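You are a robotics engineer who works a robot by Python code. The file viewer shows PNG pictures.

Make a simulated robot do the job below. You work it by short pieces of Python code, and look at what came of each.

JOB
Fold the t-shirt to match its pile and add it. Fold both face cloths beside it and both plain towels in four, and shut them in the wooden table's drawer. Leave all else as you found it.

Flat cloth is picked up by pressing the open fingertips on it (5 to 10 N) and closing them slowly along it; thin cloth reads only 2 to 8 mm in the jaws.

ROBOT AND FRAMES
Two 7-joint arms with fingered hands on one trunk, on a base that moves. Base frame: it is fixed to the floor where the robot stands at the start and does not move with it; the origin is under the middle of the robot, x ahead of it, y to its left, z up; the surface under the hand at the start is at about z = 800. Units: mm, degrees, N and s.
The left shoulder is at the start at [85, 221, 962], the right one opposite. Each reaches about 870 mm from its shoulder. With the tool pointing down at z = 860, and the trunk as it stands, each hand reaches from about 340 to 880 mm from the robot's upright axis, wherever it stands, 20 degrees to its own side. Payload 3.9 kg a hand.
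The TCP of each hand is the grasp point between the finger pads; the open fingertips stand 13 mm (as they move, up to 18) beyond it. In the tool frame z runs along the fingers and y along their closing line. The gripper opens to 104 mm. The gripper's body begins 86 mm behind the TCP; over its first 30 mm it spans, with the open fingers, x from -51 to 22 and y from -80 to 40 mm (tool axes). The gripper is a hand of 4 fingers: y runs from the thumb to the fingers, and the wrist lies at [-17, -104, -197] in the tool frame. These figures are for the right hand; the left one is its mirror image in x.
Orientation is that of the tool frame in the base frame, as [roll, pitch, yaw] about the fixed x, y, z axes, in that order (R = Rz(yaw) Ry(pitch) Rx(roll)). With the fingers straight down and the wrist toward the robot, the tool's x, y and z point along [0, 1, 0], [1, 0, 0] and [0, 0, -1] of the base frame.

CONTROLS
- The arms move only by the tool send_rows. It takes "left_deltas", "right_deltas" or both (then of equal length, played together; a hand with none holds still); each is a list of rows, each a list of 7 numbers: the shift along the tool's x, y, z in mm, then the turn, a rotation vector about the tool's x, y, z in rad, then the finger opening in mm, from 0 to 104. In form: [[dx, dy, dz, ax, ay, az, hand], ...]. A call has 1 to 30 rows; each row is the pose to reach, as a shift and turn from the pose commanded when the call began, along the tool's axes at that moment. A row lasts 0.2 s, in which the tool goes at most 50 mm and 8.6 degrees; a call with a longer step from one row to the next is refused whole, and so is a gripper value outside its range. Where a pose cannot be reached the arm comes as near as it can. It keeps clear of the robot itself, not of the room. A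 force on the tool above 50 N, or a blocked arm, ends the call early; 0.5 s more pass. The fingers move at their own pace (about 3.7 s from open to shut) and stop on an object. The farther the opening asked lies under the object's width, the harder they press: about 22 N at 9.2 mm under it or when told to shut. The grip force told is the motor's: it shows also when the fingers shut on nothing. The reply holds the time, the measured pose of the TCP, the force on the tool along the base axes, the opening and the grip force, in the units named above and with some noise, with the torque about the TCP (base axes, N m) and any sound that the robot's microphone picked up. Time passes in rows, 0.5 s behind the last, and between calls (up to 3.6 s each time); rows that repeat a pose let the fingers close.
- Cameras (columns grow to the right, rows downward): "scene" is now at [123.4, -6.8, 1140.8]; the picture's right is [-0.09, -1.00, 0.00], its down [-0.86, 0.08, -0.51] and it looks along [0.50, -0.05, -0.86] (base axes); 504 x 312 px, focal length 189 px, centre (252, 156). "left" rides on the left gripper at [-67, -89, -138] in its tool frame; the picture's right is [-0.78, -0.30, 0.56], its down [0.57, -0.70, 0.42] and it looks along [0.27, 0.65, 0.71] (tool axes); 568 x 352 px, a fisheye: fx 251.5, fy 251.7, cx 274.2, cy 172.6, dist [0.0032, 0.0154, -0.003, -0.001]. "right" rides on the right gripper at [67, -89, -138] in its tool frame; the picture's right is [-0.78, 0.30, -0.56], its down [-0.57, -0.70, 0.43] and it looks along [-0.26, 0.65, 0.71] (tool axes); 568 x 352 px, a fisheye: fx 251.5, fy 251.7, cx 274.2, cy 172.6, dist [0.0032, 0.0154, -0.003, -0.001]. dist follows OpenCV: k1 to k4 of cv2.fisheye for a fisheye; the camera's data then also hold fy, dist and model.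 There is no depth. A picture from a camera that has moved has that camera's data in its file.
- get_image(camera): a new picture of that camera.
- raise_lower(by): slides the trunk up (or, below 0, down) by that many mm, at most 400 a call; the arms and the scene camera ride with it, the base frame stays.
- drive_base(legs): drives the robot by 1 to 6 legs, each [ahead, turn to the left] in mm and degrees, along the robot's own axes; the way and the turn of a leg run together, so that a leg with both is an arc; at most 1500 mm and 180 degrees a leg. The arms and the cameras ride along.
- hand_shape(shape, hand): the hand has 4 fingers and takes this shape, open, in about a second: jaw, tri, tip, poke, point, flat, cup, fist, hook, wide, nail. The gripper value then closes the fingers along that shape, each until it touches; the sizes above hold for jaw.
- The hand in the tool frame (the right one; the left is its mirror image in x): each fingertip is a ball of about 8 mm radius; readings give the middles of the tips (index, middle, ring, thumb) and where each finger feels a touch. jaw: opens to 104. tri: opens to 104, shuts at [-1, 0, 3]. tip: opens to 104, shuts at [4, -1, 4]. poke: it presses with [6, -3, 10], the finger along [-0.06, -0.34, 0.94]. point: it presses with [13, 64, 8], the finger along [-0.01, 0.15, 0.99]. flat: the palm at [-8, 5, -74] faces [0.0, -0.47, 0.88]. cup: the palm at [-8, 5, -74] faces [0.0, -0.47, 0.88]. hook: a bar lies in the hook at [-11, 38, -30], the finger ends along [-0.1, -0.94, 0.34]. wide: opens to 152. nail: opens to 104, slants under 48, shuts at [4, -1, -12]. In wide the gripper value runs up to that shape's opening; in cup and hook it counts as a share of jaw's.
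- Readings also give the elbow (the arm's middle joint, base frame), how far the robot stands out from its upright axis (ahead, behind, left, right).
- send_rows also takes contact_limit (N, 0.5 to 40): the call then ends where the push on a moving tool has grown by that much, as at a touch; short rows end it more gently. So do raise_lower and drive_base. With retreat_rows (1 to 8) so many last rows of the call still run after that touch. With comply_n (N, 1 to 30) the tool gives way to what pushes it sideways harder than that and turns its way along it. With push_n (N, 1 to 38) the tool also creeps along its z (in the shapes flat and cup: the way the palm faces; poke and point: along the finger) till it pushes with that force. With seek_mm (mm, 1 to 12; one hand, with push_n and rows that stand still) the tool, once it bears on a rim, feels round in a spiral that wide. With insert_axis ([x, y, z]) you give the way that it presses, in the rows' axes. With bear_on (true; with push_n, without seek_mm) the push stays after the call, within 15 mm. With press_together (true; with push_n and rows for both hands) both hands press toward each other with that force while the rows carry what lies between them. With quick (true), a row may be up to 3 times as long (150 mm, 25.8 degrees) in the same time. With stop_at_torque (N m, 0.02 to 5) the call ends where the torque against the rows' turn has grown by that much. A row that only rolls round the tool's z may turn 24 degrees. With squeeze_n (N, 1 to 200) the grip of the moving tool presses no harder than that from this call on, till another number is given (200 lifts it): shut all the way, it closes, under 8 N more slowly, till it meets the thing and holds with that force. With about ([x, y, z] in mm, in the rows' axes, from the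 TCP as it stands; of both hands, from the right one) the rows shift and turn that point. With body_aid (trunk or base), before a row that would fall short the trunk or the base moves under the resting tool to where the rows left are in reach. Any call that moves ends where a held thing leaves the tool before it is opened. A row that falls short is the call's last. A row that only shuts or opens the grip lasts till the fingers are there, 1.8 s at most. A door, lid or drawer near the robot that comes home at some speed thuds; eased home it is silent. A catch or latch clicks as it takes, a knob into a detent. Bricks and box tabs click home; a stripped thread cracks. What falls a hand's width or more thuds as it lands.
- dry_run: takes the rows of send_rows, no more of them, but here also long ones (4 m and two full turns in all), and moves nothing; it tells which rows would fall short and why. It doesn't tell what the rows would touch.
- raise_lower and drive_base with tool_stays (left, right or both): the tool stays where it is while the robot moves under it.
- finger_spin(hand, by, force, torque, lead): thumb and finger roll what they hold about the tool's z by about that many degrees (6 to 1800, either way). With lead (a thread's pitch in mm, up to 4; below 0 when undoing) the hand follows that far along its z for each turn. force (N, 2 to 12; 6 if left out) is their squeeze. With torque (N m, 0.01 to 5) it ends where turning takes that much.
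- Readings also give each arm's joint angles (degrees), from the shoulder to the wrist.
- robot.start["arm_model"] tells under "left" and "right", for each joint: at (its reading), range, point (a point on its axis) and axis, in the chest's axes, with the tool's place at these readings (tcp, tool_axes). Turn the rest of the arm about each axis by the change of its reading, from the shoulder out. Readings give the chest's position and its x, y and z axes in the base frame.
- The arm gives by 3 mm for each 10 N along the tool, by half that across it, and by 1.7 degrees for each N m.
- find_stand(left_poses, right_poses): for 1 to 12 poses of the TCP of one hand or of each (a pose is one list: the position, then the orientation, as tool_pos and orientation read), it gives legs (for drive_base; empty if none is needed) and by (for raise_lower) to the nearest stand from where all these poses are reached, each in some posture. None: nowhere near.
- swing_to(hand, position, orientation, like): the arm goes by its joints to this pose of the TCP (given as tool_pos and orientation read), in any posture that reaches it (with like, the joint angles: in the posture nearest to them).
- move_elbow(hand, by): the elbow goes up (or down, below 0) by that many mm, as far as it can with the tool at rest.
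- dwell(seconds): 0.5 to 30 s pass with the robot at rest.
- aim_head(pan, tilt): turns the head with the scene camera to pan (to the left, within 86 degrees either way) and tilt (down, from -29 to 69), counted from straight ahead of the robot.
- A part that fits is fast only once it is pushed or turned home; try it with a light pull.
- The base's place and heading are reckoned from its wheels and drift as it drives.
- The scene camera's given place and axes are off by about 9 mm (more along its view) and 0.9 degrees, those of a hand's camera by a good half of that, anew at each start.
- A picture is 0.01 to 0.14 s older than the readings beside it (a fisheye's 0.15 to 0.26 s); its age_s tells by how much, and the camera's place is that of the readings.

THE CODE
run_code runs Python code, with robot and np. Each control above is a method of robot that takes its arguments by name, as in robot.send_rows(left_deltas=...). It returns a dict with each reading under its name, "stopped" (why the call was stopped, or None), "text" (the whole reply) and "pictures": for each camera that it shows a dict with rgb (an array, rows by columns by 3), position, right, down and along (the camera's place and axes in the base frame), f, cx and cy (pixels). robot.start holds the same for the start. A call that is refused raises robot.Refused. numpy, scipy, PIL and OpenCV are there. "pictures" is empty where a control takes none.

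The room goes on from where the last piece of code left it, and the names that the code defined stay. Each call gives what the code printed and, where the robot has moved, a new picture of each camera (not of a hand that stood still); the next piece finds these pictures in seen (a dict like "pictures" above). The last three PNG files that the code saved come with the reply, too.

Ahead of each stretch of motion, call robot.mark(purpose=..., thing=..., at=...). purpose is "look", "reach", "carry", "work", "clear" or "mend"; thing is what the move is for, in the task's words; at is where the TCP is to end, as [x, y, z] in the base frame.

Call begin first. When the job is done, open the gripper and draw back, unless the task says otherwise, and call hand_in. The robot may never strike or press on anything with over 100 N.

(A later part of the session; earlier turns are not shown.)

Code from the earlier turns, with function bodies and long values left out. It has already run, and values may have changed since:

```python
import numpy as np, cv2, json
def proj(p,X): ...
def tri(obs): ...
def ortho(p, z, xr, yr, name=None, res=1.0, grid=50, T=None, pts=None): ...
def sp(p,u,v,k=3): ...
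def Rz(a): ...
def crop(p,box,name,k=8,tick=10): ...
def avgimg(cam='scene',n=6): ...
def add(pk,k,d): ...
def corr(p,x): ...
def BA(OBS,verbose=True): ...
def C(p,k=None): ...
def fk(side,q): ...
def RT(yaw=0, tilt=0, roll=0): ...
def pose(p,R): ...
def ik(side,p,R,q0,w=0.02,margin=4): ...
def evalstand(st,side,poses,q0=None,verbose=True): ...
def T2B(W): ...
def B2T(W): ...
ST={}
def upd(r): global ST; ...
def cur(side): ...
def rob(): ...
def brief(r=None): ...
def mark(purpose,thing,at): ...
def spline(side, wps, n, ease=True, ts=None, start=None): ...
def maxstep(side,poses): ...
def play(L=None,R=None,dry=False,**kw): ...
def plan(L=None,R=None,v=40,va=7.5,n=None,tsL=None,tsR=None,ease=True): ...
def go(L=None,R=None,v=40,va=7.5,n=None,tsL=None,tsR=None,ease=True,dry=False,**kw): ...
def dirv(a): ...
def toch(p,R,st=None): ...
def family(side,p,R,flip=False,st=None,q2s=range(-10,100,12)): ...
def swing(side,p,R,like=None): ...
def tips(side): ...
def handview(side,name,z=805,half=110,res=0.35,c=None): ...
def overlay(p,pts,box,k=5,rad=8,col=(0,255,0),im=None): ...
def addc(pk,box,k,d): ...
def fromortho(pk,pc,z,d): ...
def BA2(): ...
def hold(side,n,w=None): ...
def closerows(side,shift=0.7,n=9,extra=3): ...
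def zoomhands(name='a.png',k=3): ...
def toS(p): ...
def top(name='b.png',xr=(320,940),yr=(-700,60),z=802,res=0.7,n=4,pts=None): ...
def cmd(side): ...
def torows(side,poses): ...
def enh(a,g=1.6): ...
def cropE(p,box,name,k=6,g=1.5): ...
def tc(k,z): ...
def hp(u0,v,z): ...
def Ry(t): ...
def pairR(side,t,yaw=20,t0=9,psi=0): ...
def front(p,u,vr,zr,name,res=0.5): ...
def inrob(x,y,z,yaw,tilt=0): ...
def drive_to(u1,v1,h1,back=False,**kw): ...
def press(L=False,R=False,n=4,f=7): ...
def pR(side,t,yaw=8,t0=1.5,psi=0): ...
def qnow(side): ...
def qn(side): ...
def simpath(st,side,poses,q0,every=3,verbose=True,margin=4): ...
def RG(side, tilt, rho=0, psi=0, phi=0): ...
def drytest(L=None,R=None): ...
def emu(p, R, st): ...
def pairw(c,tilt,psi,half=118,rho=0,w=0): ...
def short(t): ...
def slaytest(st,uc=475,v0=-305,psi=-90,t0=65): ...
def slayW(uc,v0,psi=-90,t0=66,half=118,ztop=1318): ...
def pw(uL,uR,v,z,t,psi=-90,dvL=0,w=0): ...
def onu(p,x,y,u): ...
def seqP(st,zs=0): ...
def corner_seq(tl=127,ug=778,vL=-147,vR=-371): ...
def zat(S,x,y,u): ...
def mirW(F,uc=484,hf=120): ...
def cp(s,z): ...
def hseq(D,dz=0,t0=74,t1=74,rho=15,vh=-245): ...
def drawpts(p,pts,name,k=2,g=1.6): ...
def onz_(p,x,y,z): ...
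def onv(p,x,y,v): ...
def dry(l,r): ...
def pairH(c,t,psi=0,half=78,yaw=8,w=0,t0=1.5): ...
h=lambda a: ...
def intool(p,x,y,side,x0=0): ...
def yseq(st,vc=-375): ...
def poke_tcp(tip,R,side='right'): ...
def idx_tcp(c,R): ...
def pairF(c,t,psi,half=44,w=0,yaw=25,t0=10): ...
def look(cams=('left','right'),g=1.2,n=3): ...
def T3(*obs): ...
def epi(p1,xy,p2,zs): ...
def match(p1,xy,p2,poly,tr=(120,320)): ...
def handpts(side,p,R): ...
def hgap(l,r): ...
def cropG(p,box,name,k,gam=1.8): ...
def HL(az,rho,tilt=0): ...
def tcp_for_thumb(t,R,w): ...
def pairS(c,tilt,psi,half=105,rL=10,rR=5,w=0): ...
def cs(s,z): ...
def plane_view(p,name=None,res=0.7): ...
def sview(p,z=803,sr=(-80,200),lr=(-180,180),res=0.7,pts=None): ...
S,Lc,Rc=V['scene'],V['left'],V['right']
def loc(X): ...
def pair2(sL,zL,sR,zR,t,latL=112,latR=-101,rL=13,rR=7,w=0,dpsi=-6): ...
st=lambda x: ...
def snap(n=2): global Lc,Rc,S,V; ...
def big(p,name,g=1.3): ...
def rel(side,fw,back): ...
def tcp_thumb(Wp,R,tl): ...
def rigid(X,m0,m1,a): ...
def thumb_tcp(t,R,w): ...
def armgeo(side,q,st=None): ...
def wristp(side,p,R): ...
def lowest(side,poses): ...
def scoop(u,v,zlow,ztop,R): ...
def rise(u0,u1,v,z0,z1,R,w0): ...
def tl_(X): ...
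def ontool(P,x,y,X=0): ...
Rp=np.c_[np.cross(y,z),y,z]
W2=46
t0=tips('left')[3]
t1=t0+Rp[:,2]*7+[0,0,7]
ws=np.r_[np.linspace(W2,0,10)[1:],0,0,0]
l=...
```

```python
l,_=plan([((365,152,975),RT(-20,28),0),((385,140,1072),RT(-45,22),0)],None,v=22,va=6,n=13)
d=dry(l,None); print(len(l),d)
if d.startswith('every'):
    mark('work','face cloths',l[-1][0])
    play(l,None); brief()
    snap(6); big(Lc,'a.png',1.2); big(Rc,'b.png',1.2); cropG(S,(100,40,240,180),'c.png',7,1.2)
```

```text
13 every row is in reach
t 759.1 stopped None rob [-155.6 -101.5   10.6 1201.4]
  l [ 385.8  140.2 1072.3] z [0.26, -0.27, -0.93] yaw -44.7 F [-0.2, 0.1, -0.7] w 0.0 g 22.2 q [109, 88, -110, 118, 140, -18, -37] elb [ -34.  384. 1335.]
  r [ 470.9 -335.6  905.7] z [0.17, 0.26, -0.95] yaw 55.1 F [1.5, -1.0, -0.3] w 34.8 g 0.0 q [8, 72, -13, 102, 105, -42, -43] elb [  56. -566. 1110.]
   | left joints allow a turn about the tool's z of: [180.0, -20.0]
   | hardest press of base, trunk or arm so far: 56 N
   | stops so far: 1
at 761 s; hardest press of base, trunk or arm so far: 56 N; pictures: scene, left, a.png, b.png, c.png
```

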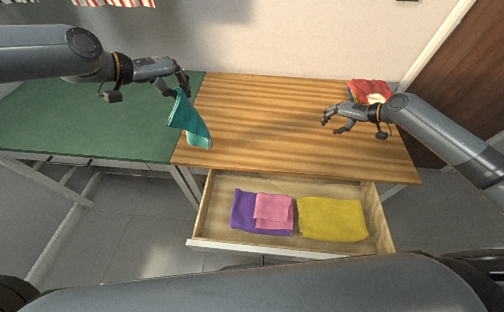

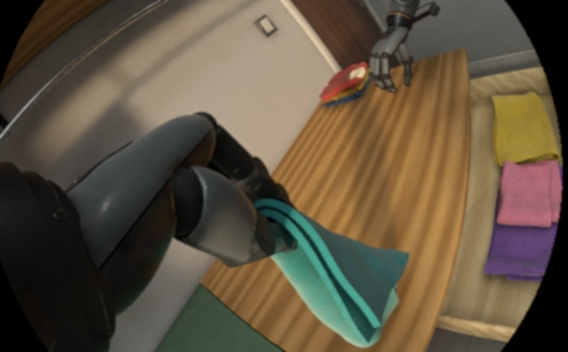

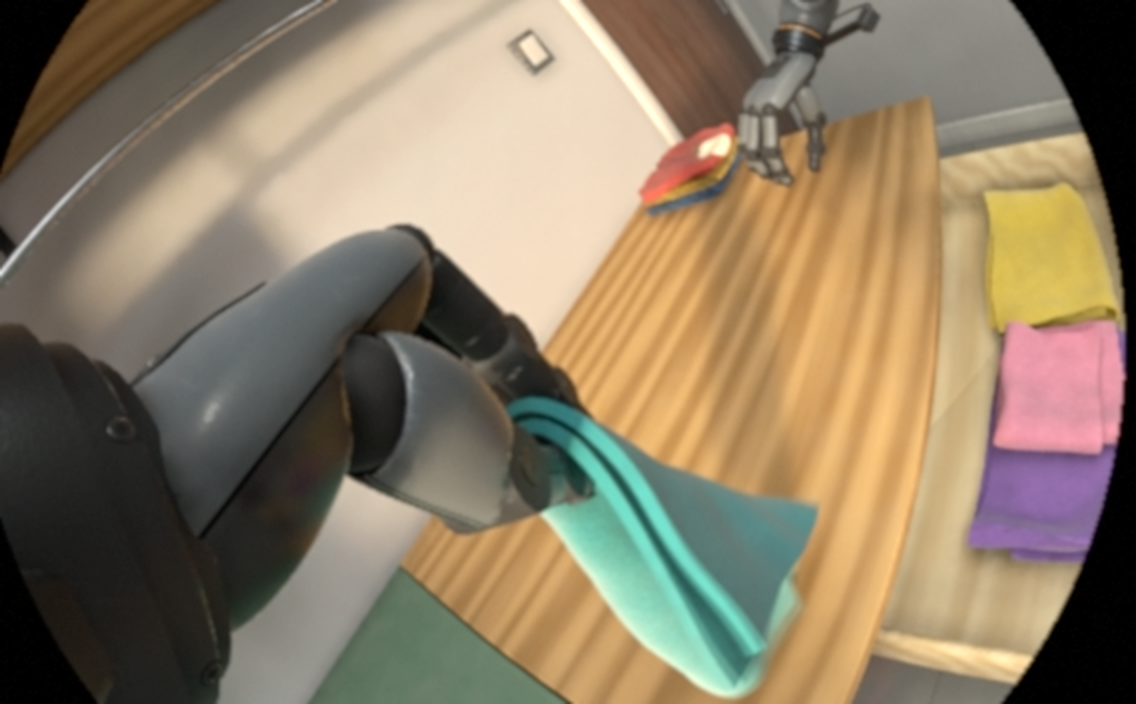

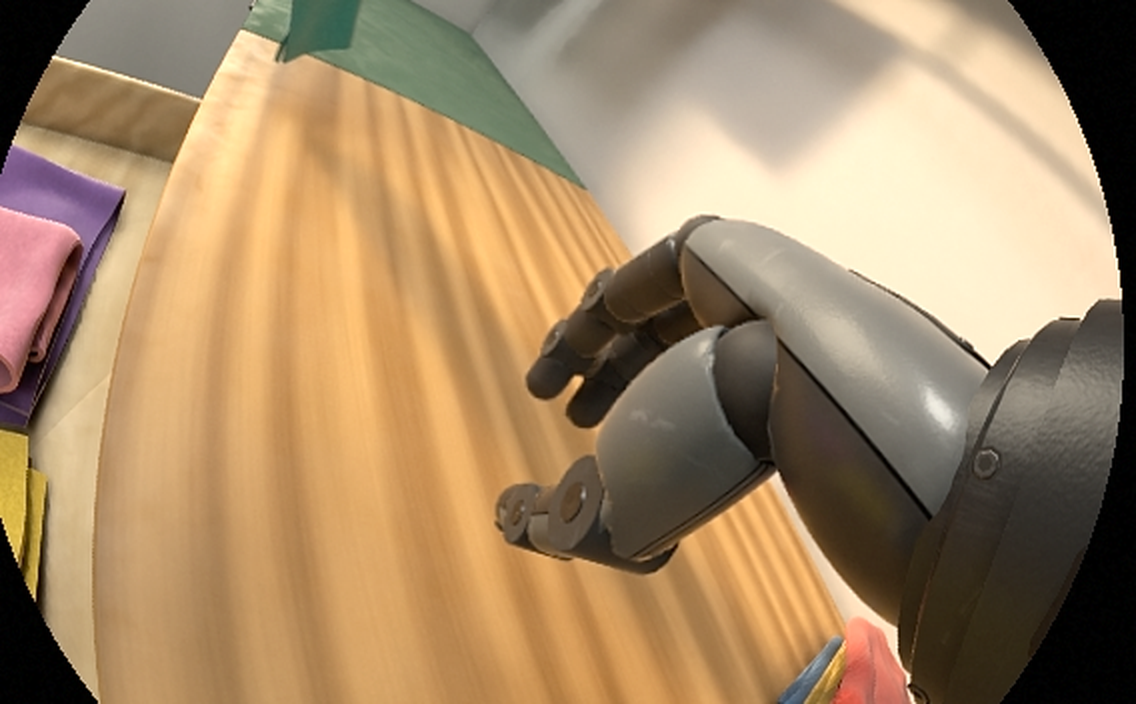

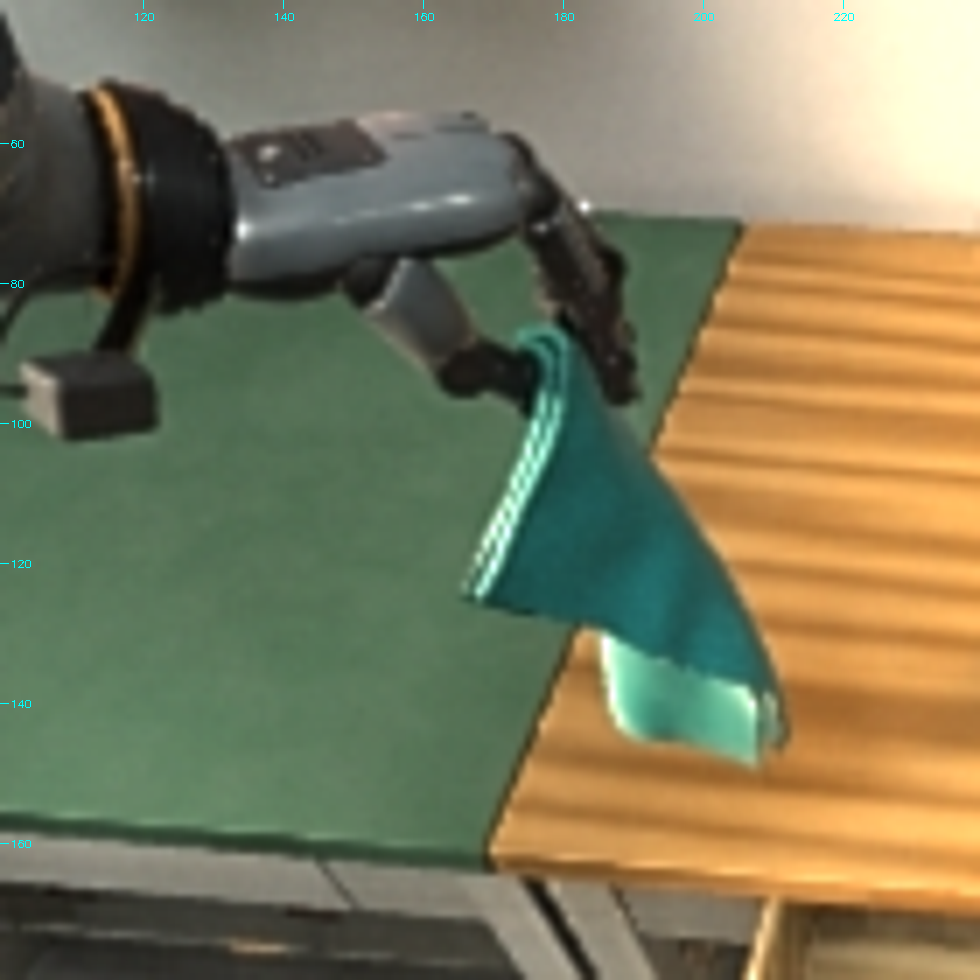

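```python
snap(12)
cropG(Rc,(125,0,195,45),'a.png',14,0.8); cropG(S,(160,80,220,155),'b.png',13,1.0); cropG(Lc,(250,180,430,352),'c.png',6,1.0)
print('top outer corner',T3((Lc,379,324),(S,169,125)))
print('top inner corner',T3((Lc,368,342),(S,166,124.5)))
print('bend of side edge',T3((Lc,408,254),(S,209,138)))
print('low corner a',T3((Rc,139,30),(S,207.3,149)))
print('low corner b',T3((Rc,142,31),(S,211.5,146.5)))
print('low tube',T3((Rc,175,23),(S,188,144)))
```

```text
top outer corner (array([ 313.,  172., 1018.]), [0.7, 0.7])
top inner corner (array([ 317.,  185., 1014.]), [1.5, 1.5])
bend of side edge (array([352.,  84., 926.]), [0.6, 0.6])
low corner a (array([385., 115., 828.]), [4.8, 4.8])
low corner b (array([391.,  99., 835.]), [3.3, 3.3])
low tube (array([437., 202., 830.]), [34.3, 34.3])
at 761 s; hardest press of base, trunk or arm so far: 56 N; pictures: a.png, b.png, c.png
```

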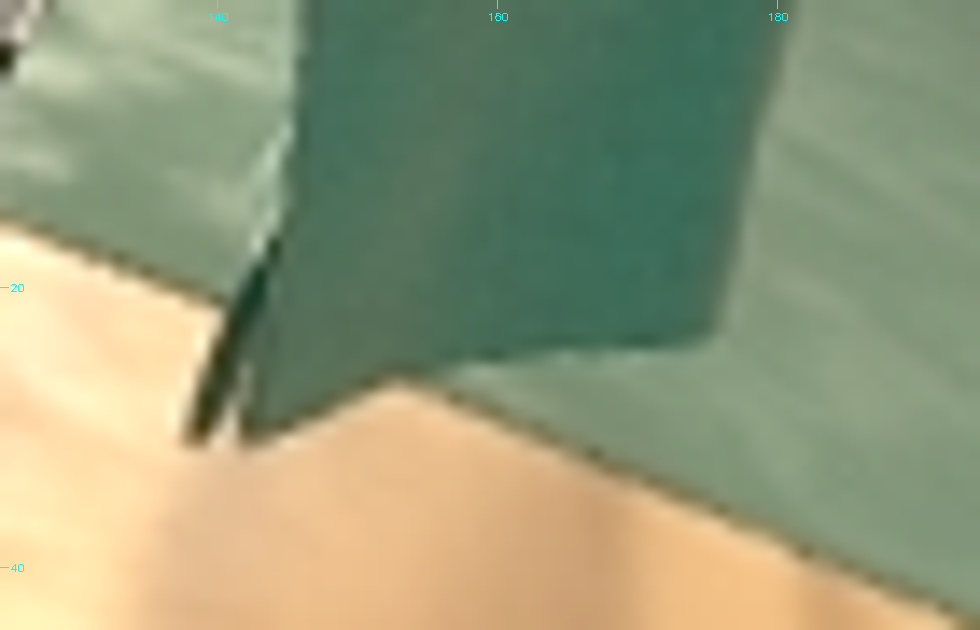

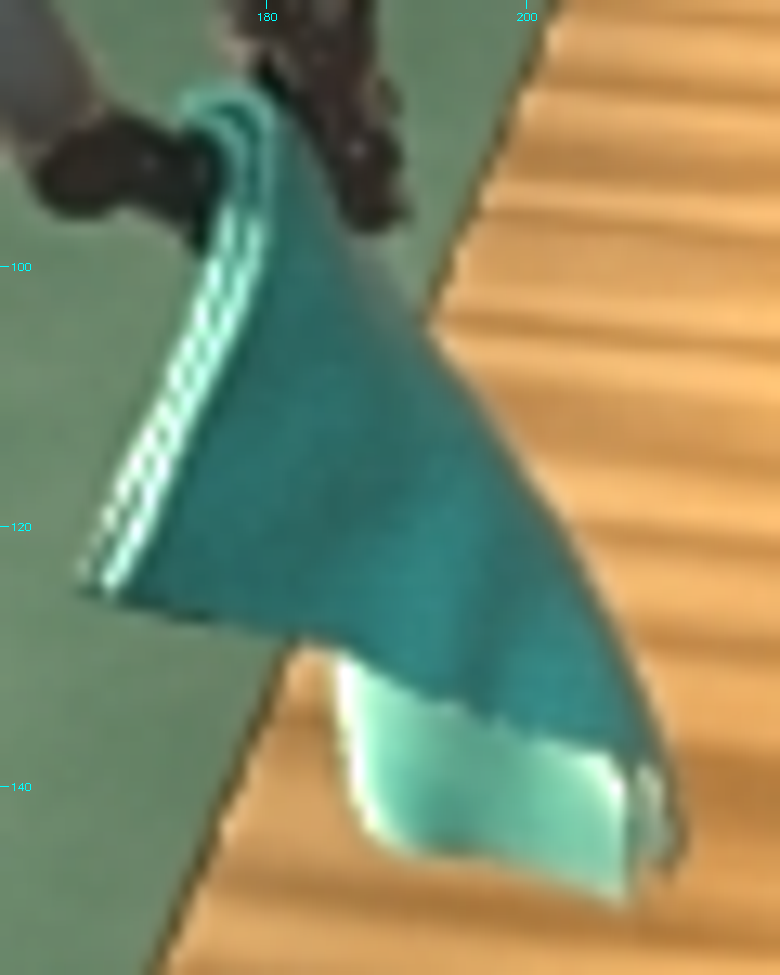

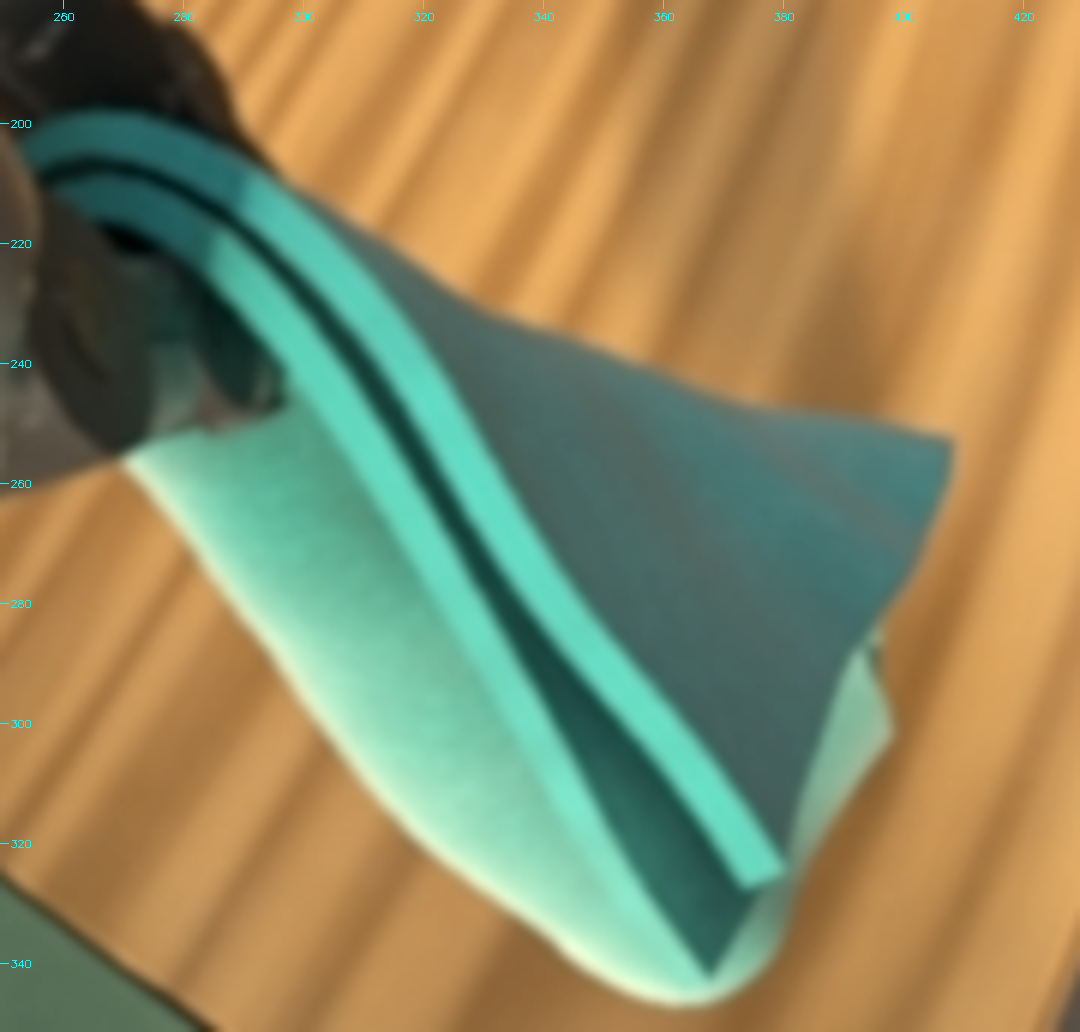

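```python
l1,_=plan([((335,60,1065),RT(-22,8),0),((300,15,1030),RT(-10,4),0),((298,15,1000),RT(-10,4),0)],None,v=22,va=5)
l2=spline('left',[((505,20,850),RT(-10,-4),0)],14,True,start=l1[-1])
print(len(l1),dry(l1,None),'|',dry(l1+l2,None))
print(simpath(rob(),'left',l1+l2,ST['left_joint angles'],every=4))
```

```text
16 every row is in reach | every row is in reach
l 3 [ 371.  115. 1071.] err 0.0 0.0 q [ 141.   73. -143.  125.  139.   -2.  -19.] elb [ -19.  327. 1420.] wr [ 257.  225. 1228.]
l 7 [ 343.   72. 1067.] err 27.8 9.0 q [ 145.   56. -143.  120.  160.   -3.  -17.] elb [  18.  256. 1458.] wr [ 272.  166. 1236.]
l 11 [ 304.   19. 1040.] err 46.4 8.7 q [ 166.   17. -143.  128.  160.    3.   32.] elb [ -12.   41. 1498.] wr [ 222.   22. 1239.]
l 15 [ 298.   15. 1000.] err 41.7 8.2 q [ 166.    6. -143.  129.  160.   11.   42.] elb [  -4.  -11. 1472.] wr [ 210.   15. 1197.]
l 19 [346.  16. 965.] err 61.6 5.8 q [ 166.   -6. -143.  124.  160.   11.   50.] elb [  -1.  -57. 1437.] wr [ 224.  -10. 1173.]
l 23 [421.  18. 911.] err 115.0 6.7 q [ 166.  -19. -143.  116.  160.   10.   60.] elb [  -1. -101. 1386.] wr [ 239.  -44. 1140.]
l 27 [486.  20. 864.] err 177.3 7.7 q [ 160.  -19. -143.  107.  160.    1.   58.] elb [  22.  -94. 1377.] wr [ 265.  -75. 1126.]
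l 29 [505.  20. 850.] err 0.0 0.0 q [ 107.   21. -140.   80.   69.  -13.   89.] elb [ 176.  160. 1285.] wr [ 419.   52. 1053.]
(np.float64(215.57903382370452), np.float64(95.62288696084373), array([ 106.6,   20.8, -140.1,   79.9,   69.4,  -12.8,   89.1]))
at 761 s; hardest press of base, trunk or arm so far: 56 N; pictures: scene
```

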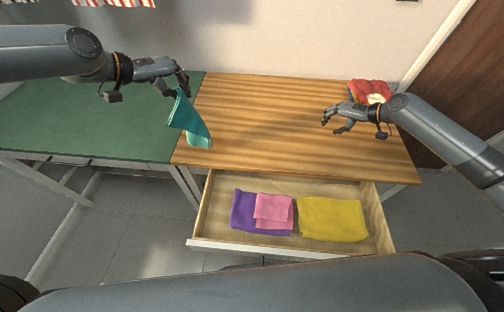

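```python
p,R=cur('left'); u0,v0,hd,zc=rob()
pc=Rz(-hd)@(p-[u0,v0,zc]); Rc_=Rz(-hd)@R
for seed in ([70,88,-80,118,110,-30,-10],[50,80,-55,118,90,-50,10],[35,65,-35,118,70,-65,20]):
    q,e,ea=ik('left',pc,Rc_,np.array(seed,float),w=0.05,margin=4)
    pts=fk('left',q)[2]@Rz(hd).T+[u0,v0,zc]
    print(q.round(),round(e,1),round(ea,1),pts[3].round())
    print(simpath(rob(),'left',l1+l2,q,every=6))
```

```text
[ 74.  89. -71. 121. 114. -24. -17.] 0.0 0.0 [ -43.  408. 1272.]
l 5 [ 359.   95. 1070.] err 0.0 0.0 q [ 76.  87. -75. 134.  66. -33.  39.] elb [ -33.  405. 1270.] wr [ 242.  188. 1236.]
l 11 [ 304.   19. 1040.] err 0.1 0.0 q [ 43.  49. -45. 140.  37. -89.  57.] elb [  40.  344. 1083.] wr [ 190.   62. 1227.]
l 17 [317.  15. 986.] err 0.0 0.0 q [ 41.  47. -52. 135.  30. -85.  59.] elb [  35.  337. 1066.] wr [ 206.   52. 1176.]
l 23 [421.  18. 911.] err 0.0 0.0 q [ 47.  38. -57. 107.  32. -72.  51.] elb [  76.  295. 1060.] wr [ 323.   52. 1109.]
l 29 [505.  20. 850.] err 0.0 0.0 q [ 55.  25. -60.  76.  38. -60.  41.] elb [ 119.  235. 1066.] wr [ 419.   52. 1053.]
(np.float64(0.5123122627843083), np.float64(18.626865373544845), array([ 54.8,  25.1, -60.4,  76.3,  38.5, -60.5,  41.2]))
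[ 47.  82. -41. 121. 101. -35. -11.] 0.0 0.0 [ -46.  414. 1206.]
l 5 [ 359.   95. 1070.] err 0.0 0.0 q [ 50.  79. -46. 133.  66. -45.  32.] elb [ -30.  410. 1201.] wr [ 242.  188. 1236.]
l 11 [ 304.   19. 1040.] err 0.1 0.0 q [ 43.  49. -45. 140.  37. -89.  57.] elb [  40.  344. 1083.] wr [ 190.   62. 1227.]
l 17 [317.  15. 986.] err 0.0 0.0 q [ 41.  47. -52. 135.  30. -85.  59.] elb [  35.  337. 1066.] wr [ 206.   52. 1176.]
l 23 [421.  18. 911.] err 0.0 0.0 q [ 47.  37. -57. 107.  32. -72.  51.] elb [  76.  295. 1059.] wr [ 323.   52. 1109.]
l 29 [505.  20. 850.] err 0.0 0.0 q [ 55.  25. -60.  76.  38. -60.  41.] elb [ 119.  235. 1066.] wr [ 419.   52. 1053.]
(np.float64(0.272125021017036), np.float64(12.856824637804166), array([ 54.8,  25.1, -60.4,  76.3,  38.5, -60.5,  41.2]))
[ 30.  62. -17. 120.  86. -54. -10.] 0.0 0.0 [ -35.  391. 1102.]
l 5 [ 359.   95. 1070.] err 0.0 0.0 q [ 34.  61. -26. 132.  61. -63.  23.] elb [ -18.  386. 1105.] wr [ 242.  188. 1236.]
l 11 [ 304.   19. 1040.] err 0.0 0.0 q [ 43.  49. -45. 140.  37. -89.  57.] elb [  40.  344. 1082.] wr [ 190.   62. 1227.]
l 17 [317.  15. 986.] err 0.0 0.0 q [ 41.  47. -52. 135.  30. -85.  59.] elb [  35.  337. 1065.] wr [ 206.   52. 1176.]
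l 23 [421.  18. 911.] err 0.0 0.0 q [ 47.  37. -57. 107.  32. -72.  51.] elb [  76.  295. 1059.] wr [ 323.   52. 1109.]
l 29 [505.  20. 850.] err 0.0 0.0 q [ 55.  25. -60.  76.  38. -61.  41.] elb [ 119.  234. 1065.] wr [ 419.   52. 1053.]
(np.float64(0.026115111824959396), np.float64(6.559517266601961), array([ 54.7,  25. , -60.3,  76.3,  38.4, -60.5,  41.1]))
at 761 s; hardest press of base, trunk or arm so far: 56 N; pictures: none, as the robot has not moved
```

```python
mark('work','face cloths',(298,-20,1000))
upd(robot.move_elbow(hand='left',by=-110)); print([round(a) for a in ST['left_joint angles']],B2T(ST['left_elbow']).round())
l1,_=plan([((335,45,1066),RT(-22,8),0),((300,-18,1035),RT(-10,4),0),((298,-20,1000),RT(-10,4),0)],None,v=22,va=5)
d=dry(l1,None); print(len(l1),d); print(simpath(rob(),'left',l1,ST['left_joint angles'],every=6))
if d.startswith('every'):
    play(l1,None); brief()
    upd(robot.dwell(seconds=0.5)) if False else None
    snap(6); big(Lc,'a.png',1.2); big(Rc,'b.png',1.2); cropG(S,(160,70,300,210),'c.png',7,1.2)
```

```text
[51, 84, -46, 120, 105, -32, -14] [ -47.  412. 1223.]
18 every row is in reach
l 5 [ 360.   91. 1070.] err 0.0 0.0 q [ 54.  81. -52. 133.  67. -41.  32.] elb [ -30.  410. 1217.] wr [ 244.  189. 1234.]
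l 11 [ 313.    4. 1054.] err 0.0 0.0 q [ 63.  62. -61. 140.  46. -74.  67.] elb [  54.  370. 1185.] wr [ 198.   54. 1239.]
l 17 [ 298.  -20. 1000.] err 0.0 0.0 q [ 59.  54. -68. 139.  34. -81.  76.] elb [  73.  346. 1145.] wr [ 185.   17. 1189.]
(np.float64(0.05156469775866847), np.float64(8.424417102939442), array([ 59.4,  53.8, -68.3, 138.6,  34.1, -81.1,  76.3]))
t 767.0 stopped None rob [-155.6 -101.5   10.6 1199.4]
  l [297.9 -20.1 999.8] z [0.07, -0.01, -1.0] yaw -10.1 F [-0.4, -0.1, 0.0] w 0.0 g 22.6 q [63, 56, -70, 139, 36, -80, 78] elb [  73.  347. 1159.]
  r [ 471.  -335.4  905.8] z [0.17, 0.26, -0.95] yaw 55.1 F [1.3, -1.1, 0.0] w 34.8 g 0.0 q [8, 72, -13, 102, 106, -42, -42] elb [  56. -566. 1109.]
   | left joints allow a turn about the tool's z of: [250.0, -90.0]
   | hardest press of base, trunk or arm so far: 56 N
   | stops so far: 1
at 767 s; hardest press of base, trunk or arm so far: 56 N; pictures: scene, left, a.png, b.png, c.png
```

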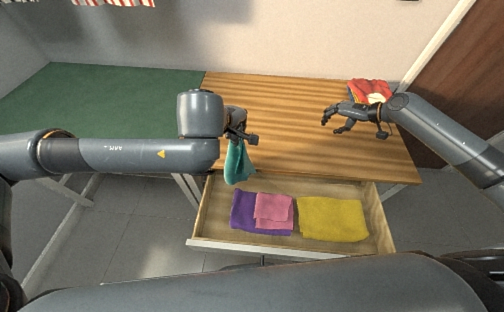

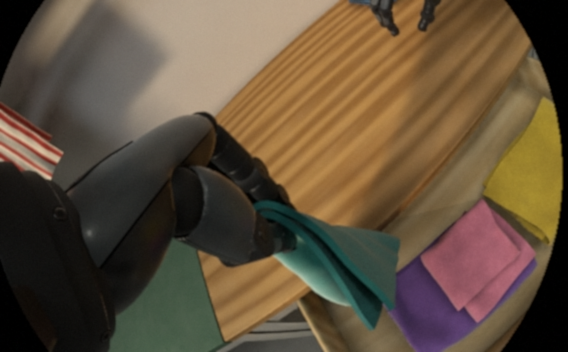

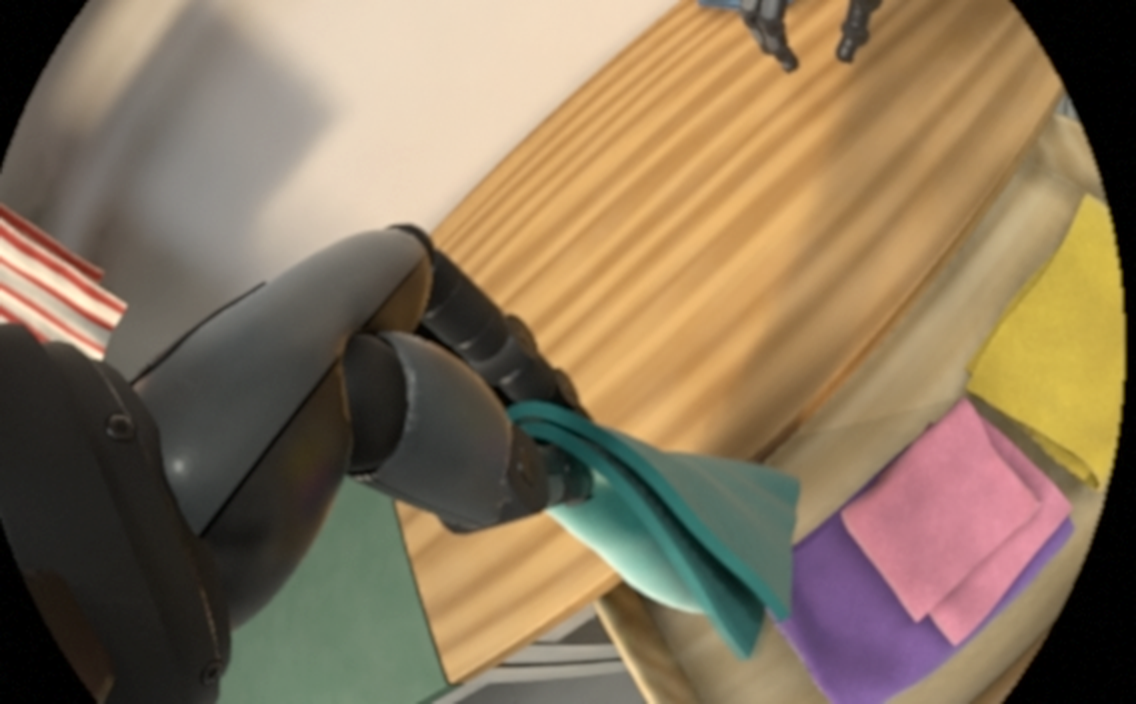

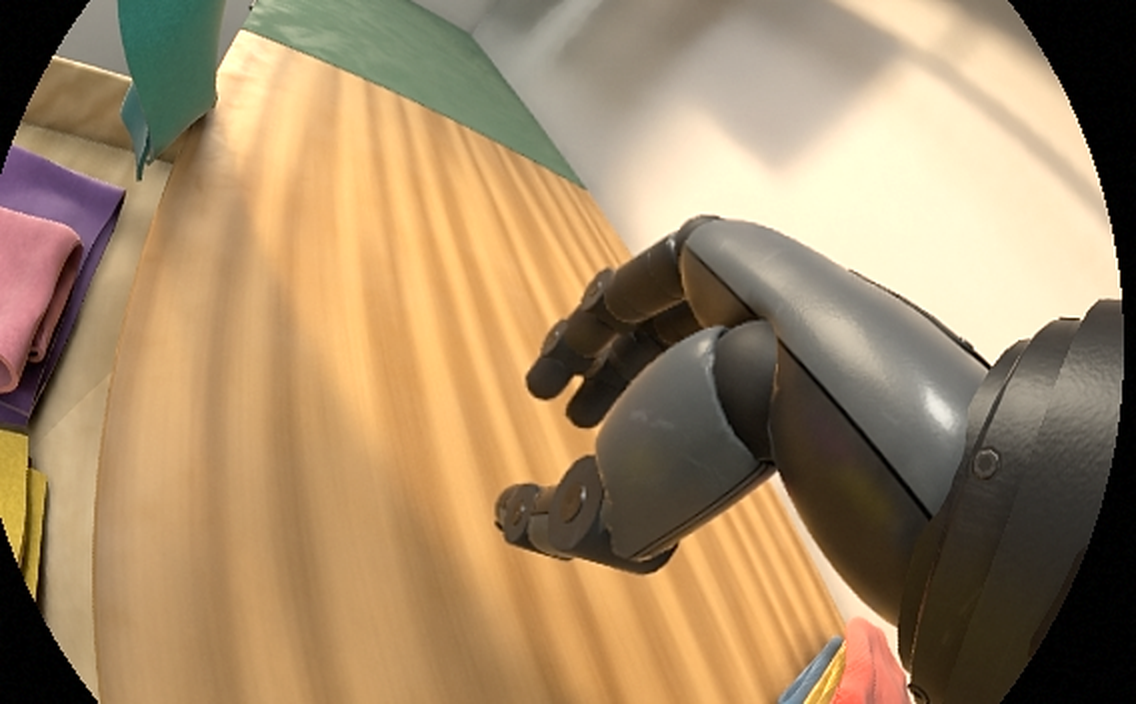

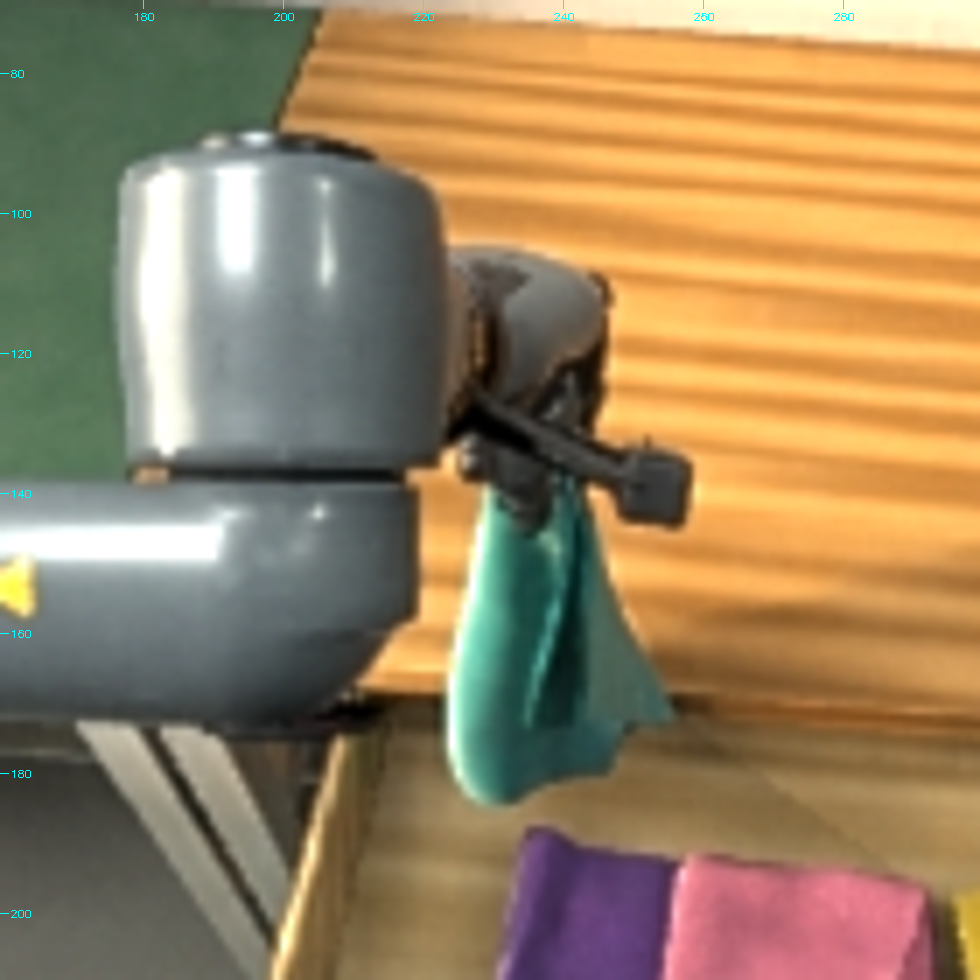

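```python
snap(12)
cropG(Rc,(45,0,135,105),'a.png',9,0.6); cropG(S,(215,135,265,192),'b.png',16,1.0); cropG(Lc,(250,180,430,352),'c.png',6,0.9)
print('top outer corner',T3((Lc,393,310),(S,242.5,173)))
print('top inner corner',T3((Lc,373,328),(S,235.5,173)))
print('bend of side edge',T3((Lc,399,240),(S,256,172.5)))
print('low corner',T3((Rc,70,90),(S,247,179.5)))
print('low tube',T3((Rc,61,55),(S,229,184)))
```

```text
top outer corner (array([208., -44., 966.]), [1.4, 1.4])
top inner corner (array([207., -27., 965.]), [0.6, 0.6])
bend of side edge (array([275., -79., 858.]), [0.8, 0.8])
low corner (array([304., -44., 757.]), [4.4, 4.4])
low tube (array([266.,  17., 778.]), [2.4, 2.4])
at 767 s; hardest press of base, trunk or arm so far: 56 N; pictures: a.png, b.png, c.png
```

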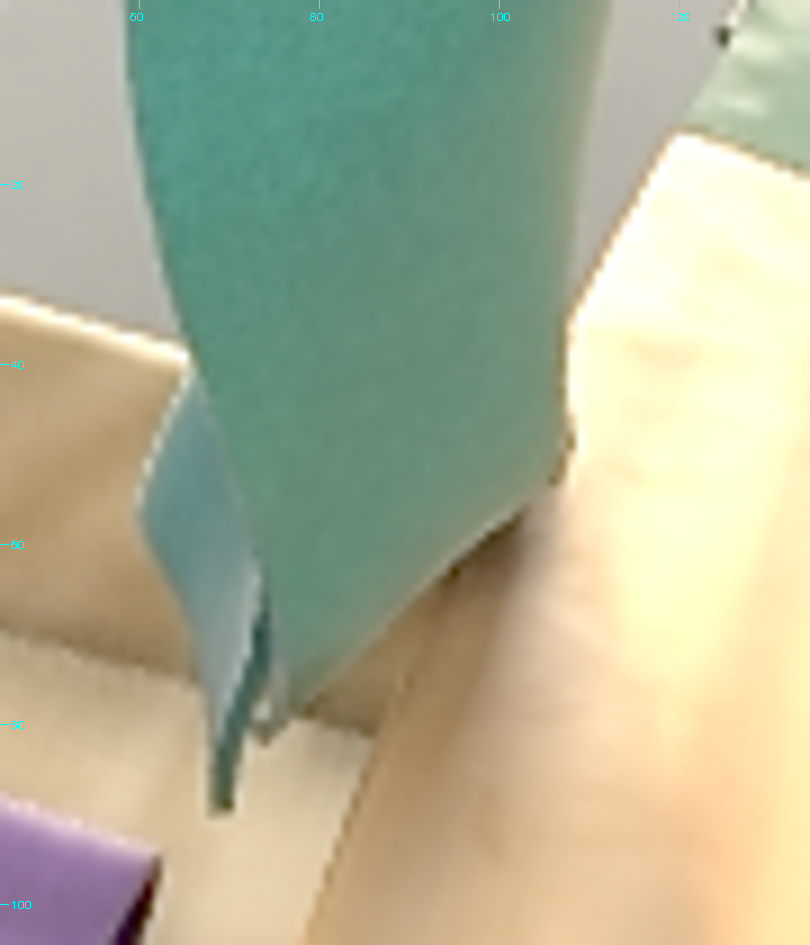

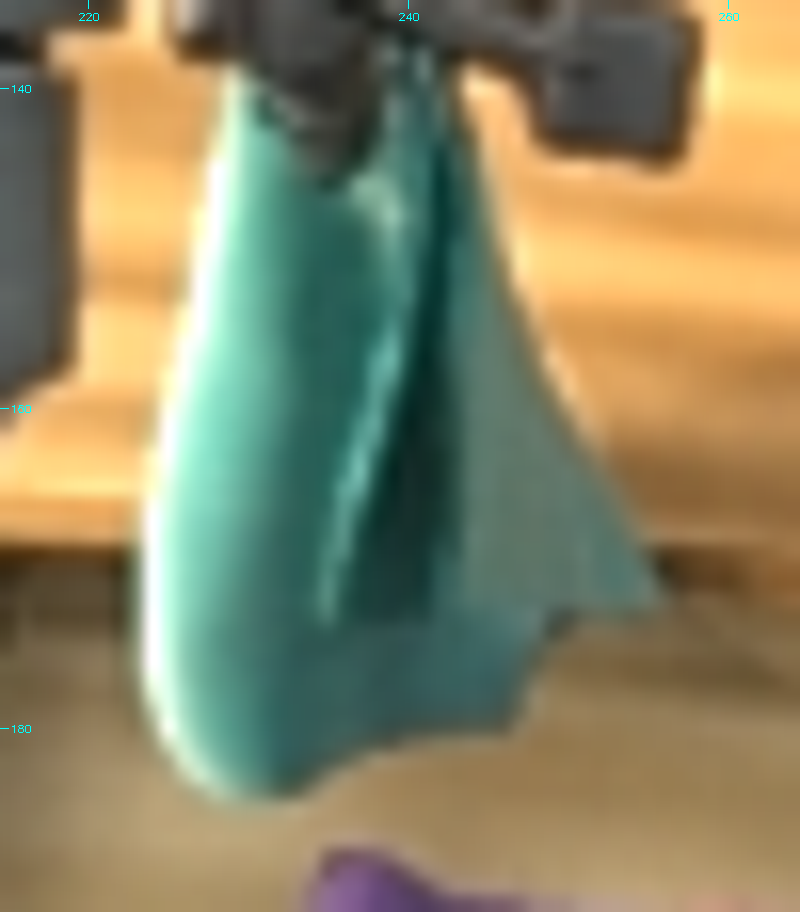

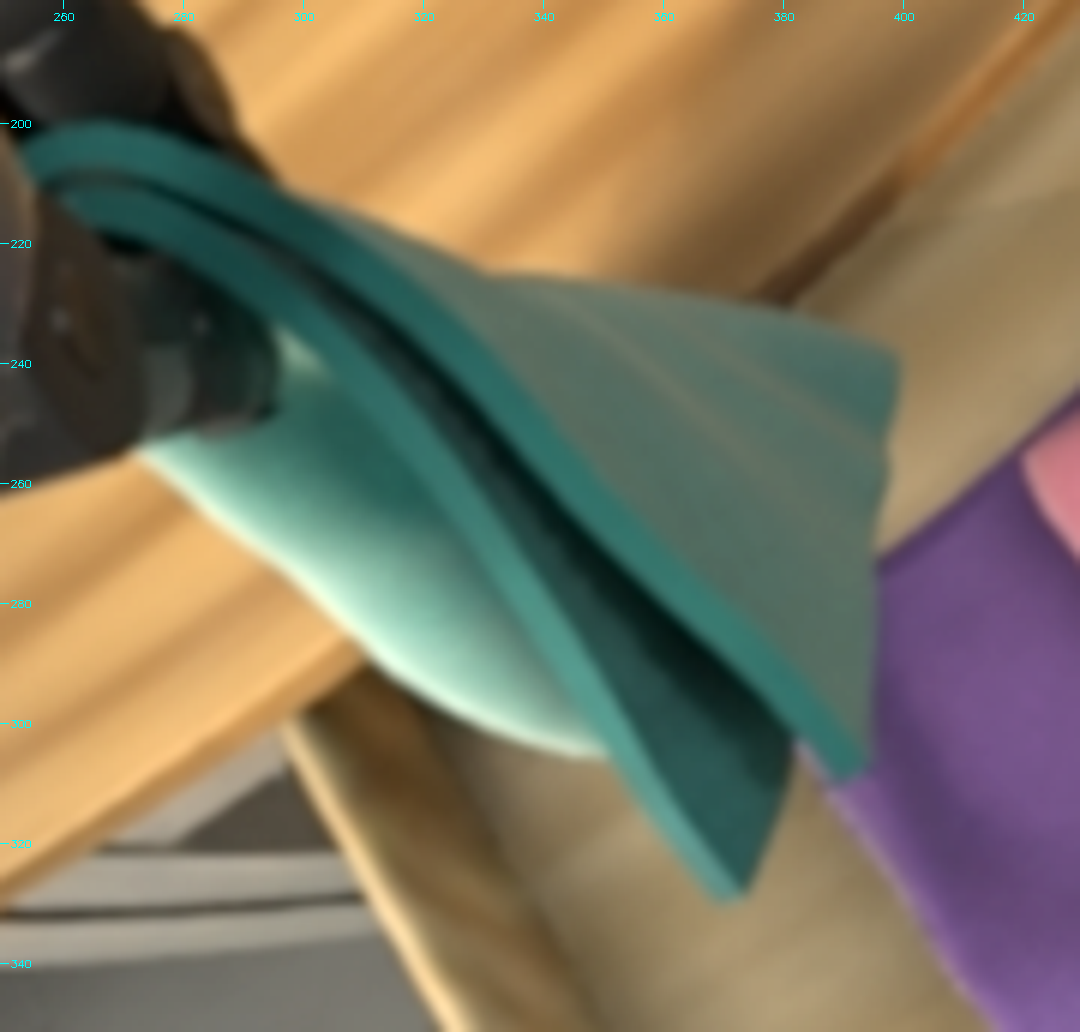

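```python
for xy in [(107,53),(108,48),(107.5,38),(110,15),(95,62),(75,81),(70,90)]:
    print(xy,[onv(Rc,*xy,v).round().tolist() for v in (-45,-20,0,20)])
print([onz_(Rc,*xy,800).round() for xy in [(119,15),(107.5,37),(95,62),(86,84)]])
```

```text
(107, 53) [[347.0, -45.0, 838.0], [347.0, -20.0, 826.0], [346.0, 0.0, 816.0], [346.0, 20.0, 807.0]]
(108, 48) [[346.0, -45.0, 845.0], [345.0, -20.0, 834.0], [345.0, 0.0, 825.0], [345.0, 20.0, 816.0]]
(107.5, 38) [[340.0, -45.0, 859.0], [339.0, -20.0, 849.0], [338.0, 0.0, 840.0], [338.0, 20.0, 832.0]]
(110, 15) [[330.0, -45.0, 891.0], [329.0, -20.0, 883.0], [328.0, 0.0, 876.0], [327.0, 20.0, 870.0]]
(95, 62) [[334.0, -45.0, 818.0], [333.0, -20.0, 805.0], [332.0, 0.0, 794.0], [331.0, 20.0, 784.0]]
(75, 81) [[312.0, -45.0, 778.0], [310.0, -20.0, 762.0], [308.0, 0.0, 749.0], [305.0, 20.0, 736.0]]
(70, 90) [[308.0, -45.0, 760.0], [305.0, -20.0, 743.0], [302.0, 0.0, 729.0], [300.0, 20.0, 715.0]]
[array([334., 258., 800.]), array([334., 102., 800.]), array([333., -11., 800.]), array([333., -78., 800.])]
at 767 s; hardest press of base, trunk or arm so far: 56 N; pictures: none, as the robot has not moved
```

```python
mark('mend','face cloths',(272,-20,978))
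l,_=plan([((285,-20,1010),RT(-10,4),0),((270,-20,1002),RT(-10,4),0),((272,-20,978),RT(-10,4),0)],None,v=22,va=5,n=8)
d=dry(l,None); print(len(l),d)
if d.startswith('every'):
    play(l,None); brief()
    snap(8); cropG(Rc,(15,0,135,125),'a.png',8,0.6); cropG(S,(215,145,270,205),'b.png',15,1.0); cropG(Lc,(250,180,430,352),'c.png',5,0.9)
```

```text
8 every row is in reach
t 769.4 stopped None rob [-155.6 -101.5   10.6 1201.4]
  l [272.7 -19.3 978.4] z [0.07, -0.01, -1.0] yaw -9.9 F [-0.6, -0.1, -0.4] w 0.0 g 22.1 q [56, 56, -72, 142, 28, -81, 79] elb [  59.  351. 1134.]
  r [ 471.  -335.4  905.8] z [0.17, 0.26, -0.95] yaw 55.1 F [1.4, -1.2, -0.1] w 34.8 g 0.0 q [8, 72, -13, 102, 105, -42, -43] elb [  56. -567. 1110.]
   | left joints allow a turn about the tool's z of: [250.0, -80.0]
   | hardest press of base, trunk or arm so far: 56 N
   | stops so far: 1
at 773 s; hardest press of base, trunk or arm so far: 56 N; pictures: scene, left, a.png, b.png, c.png
```

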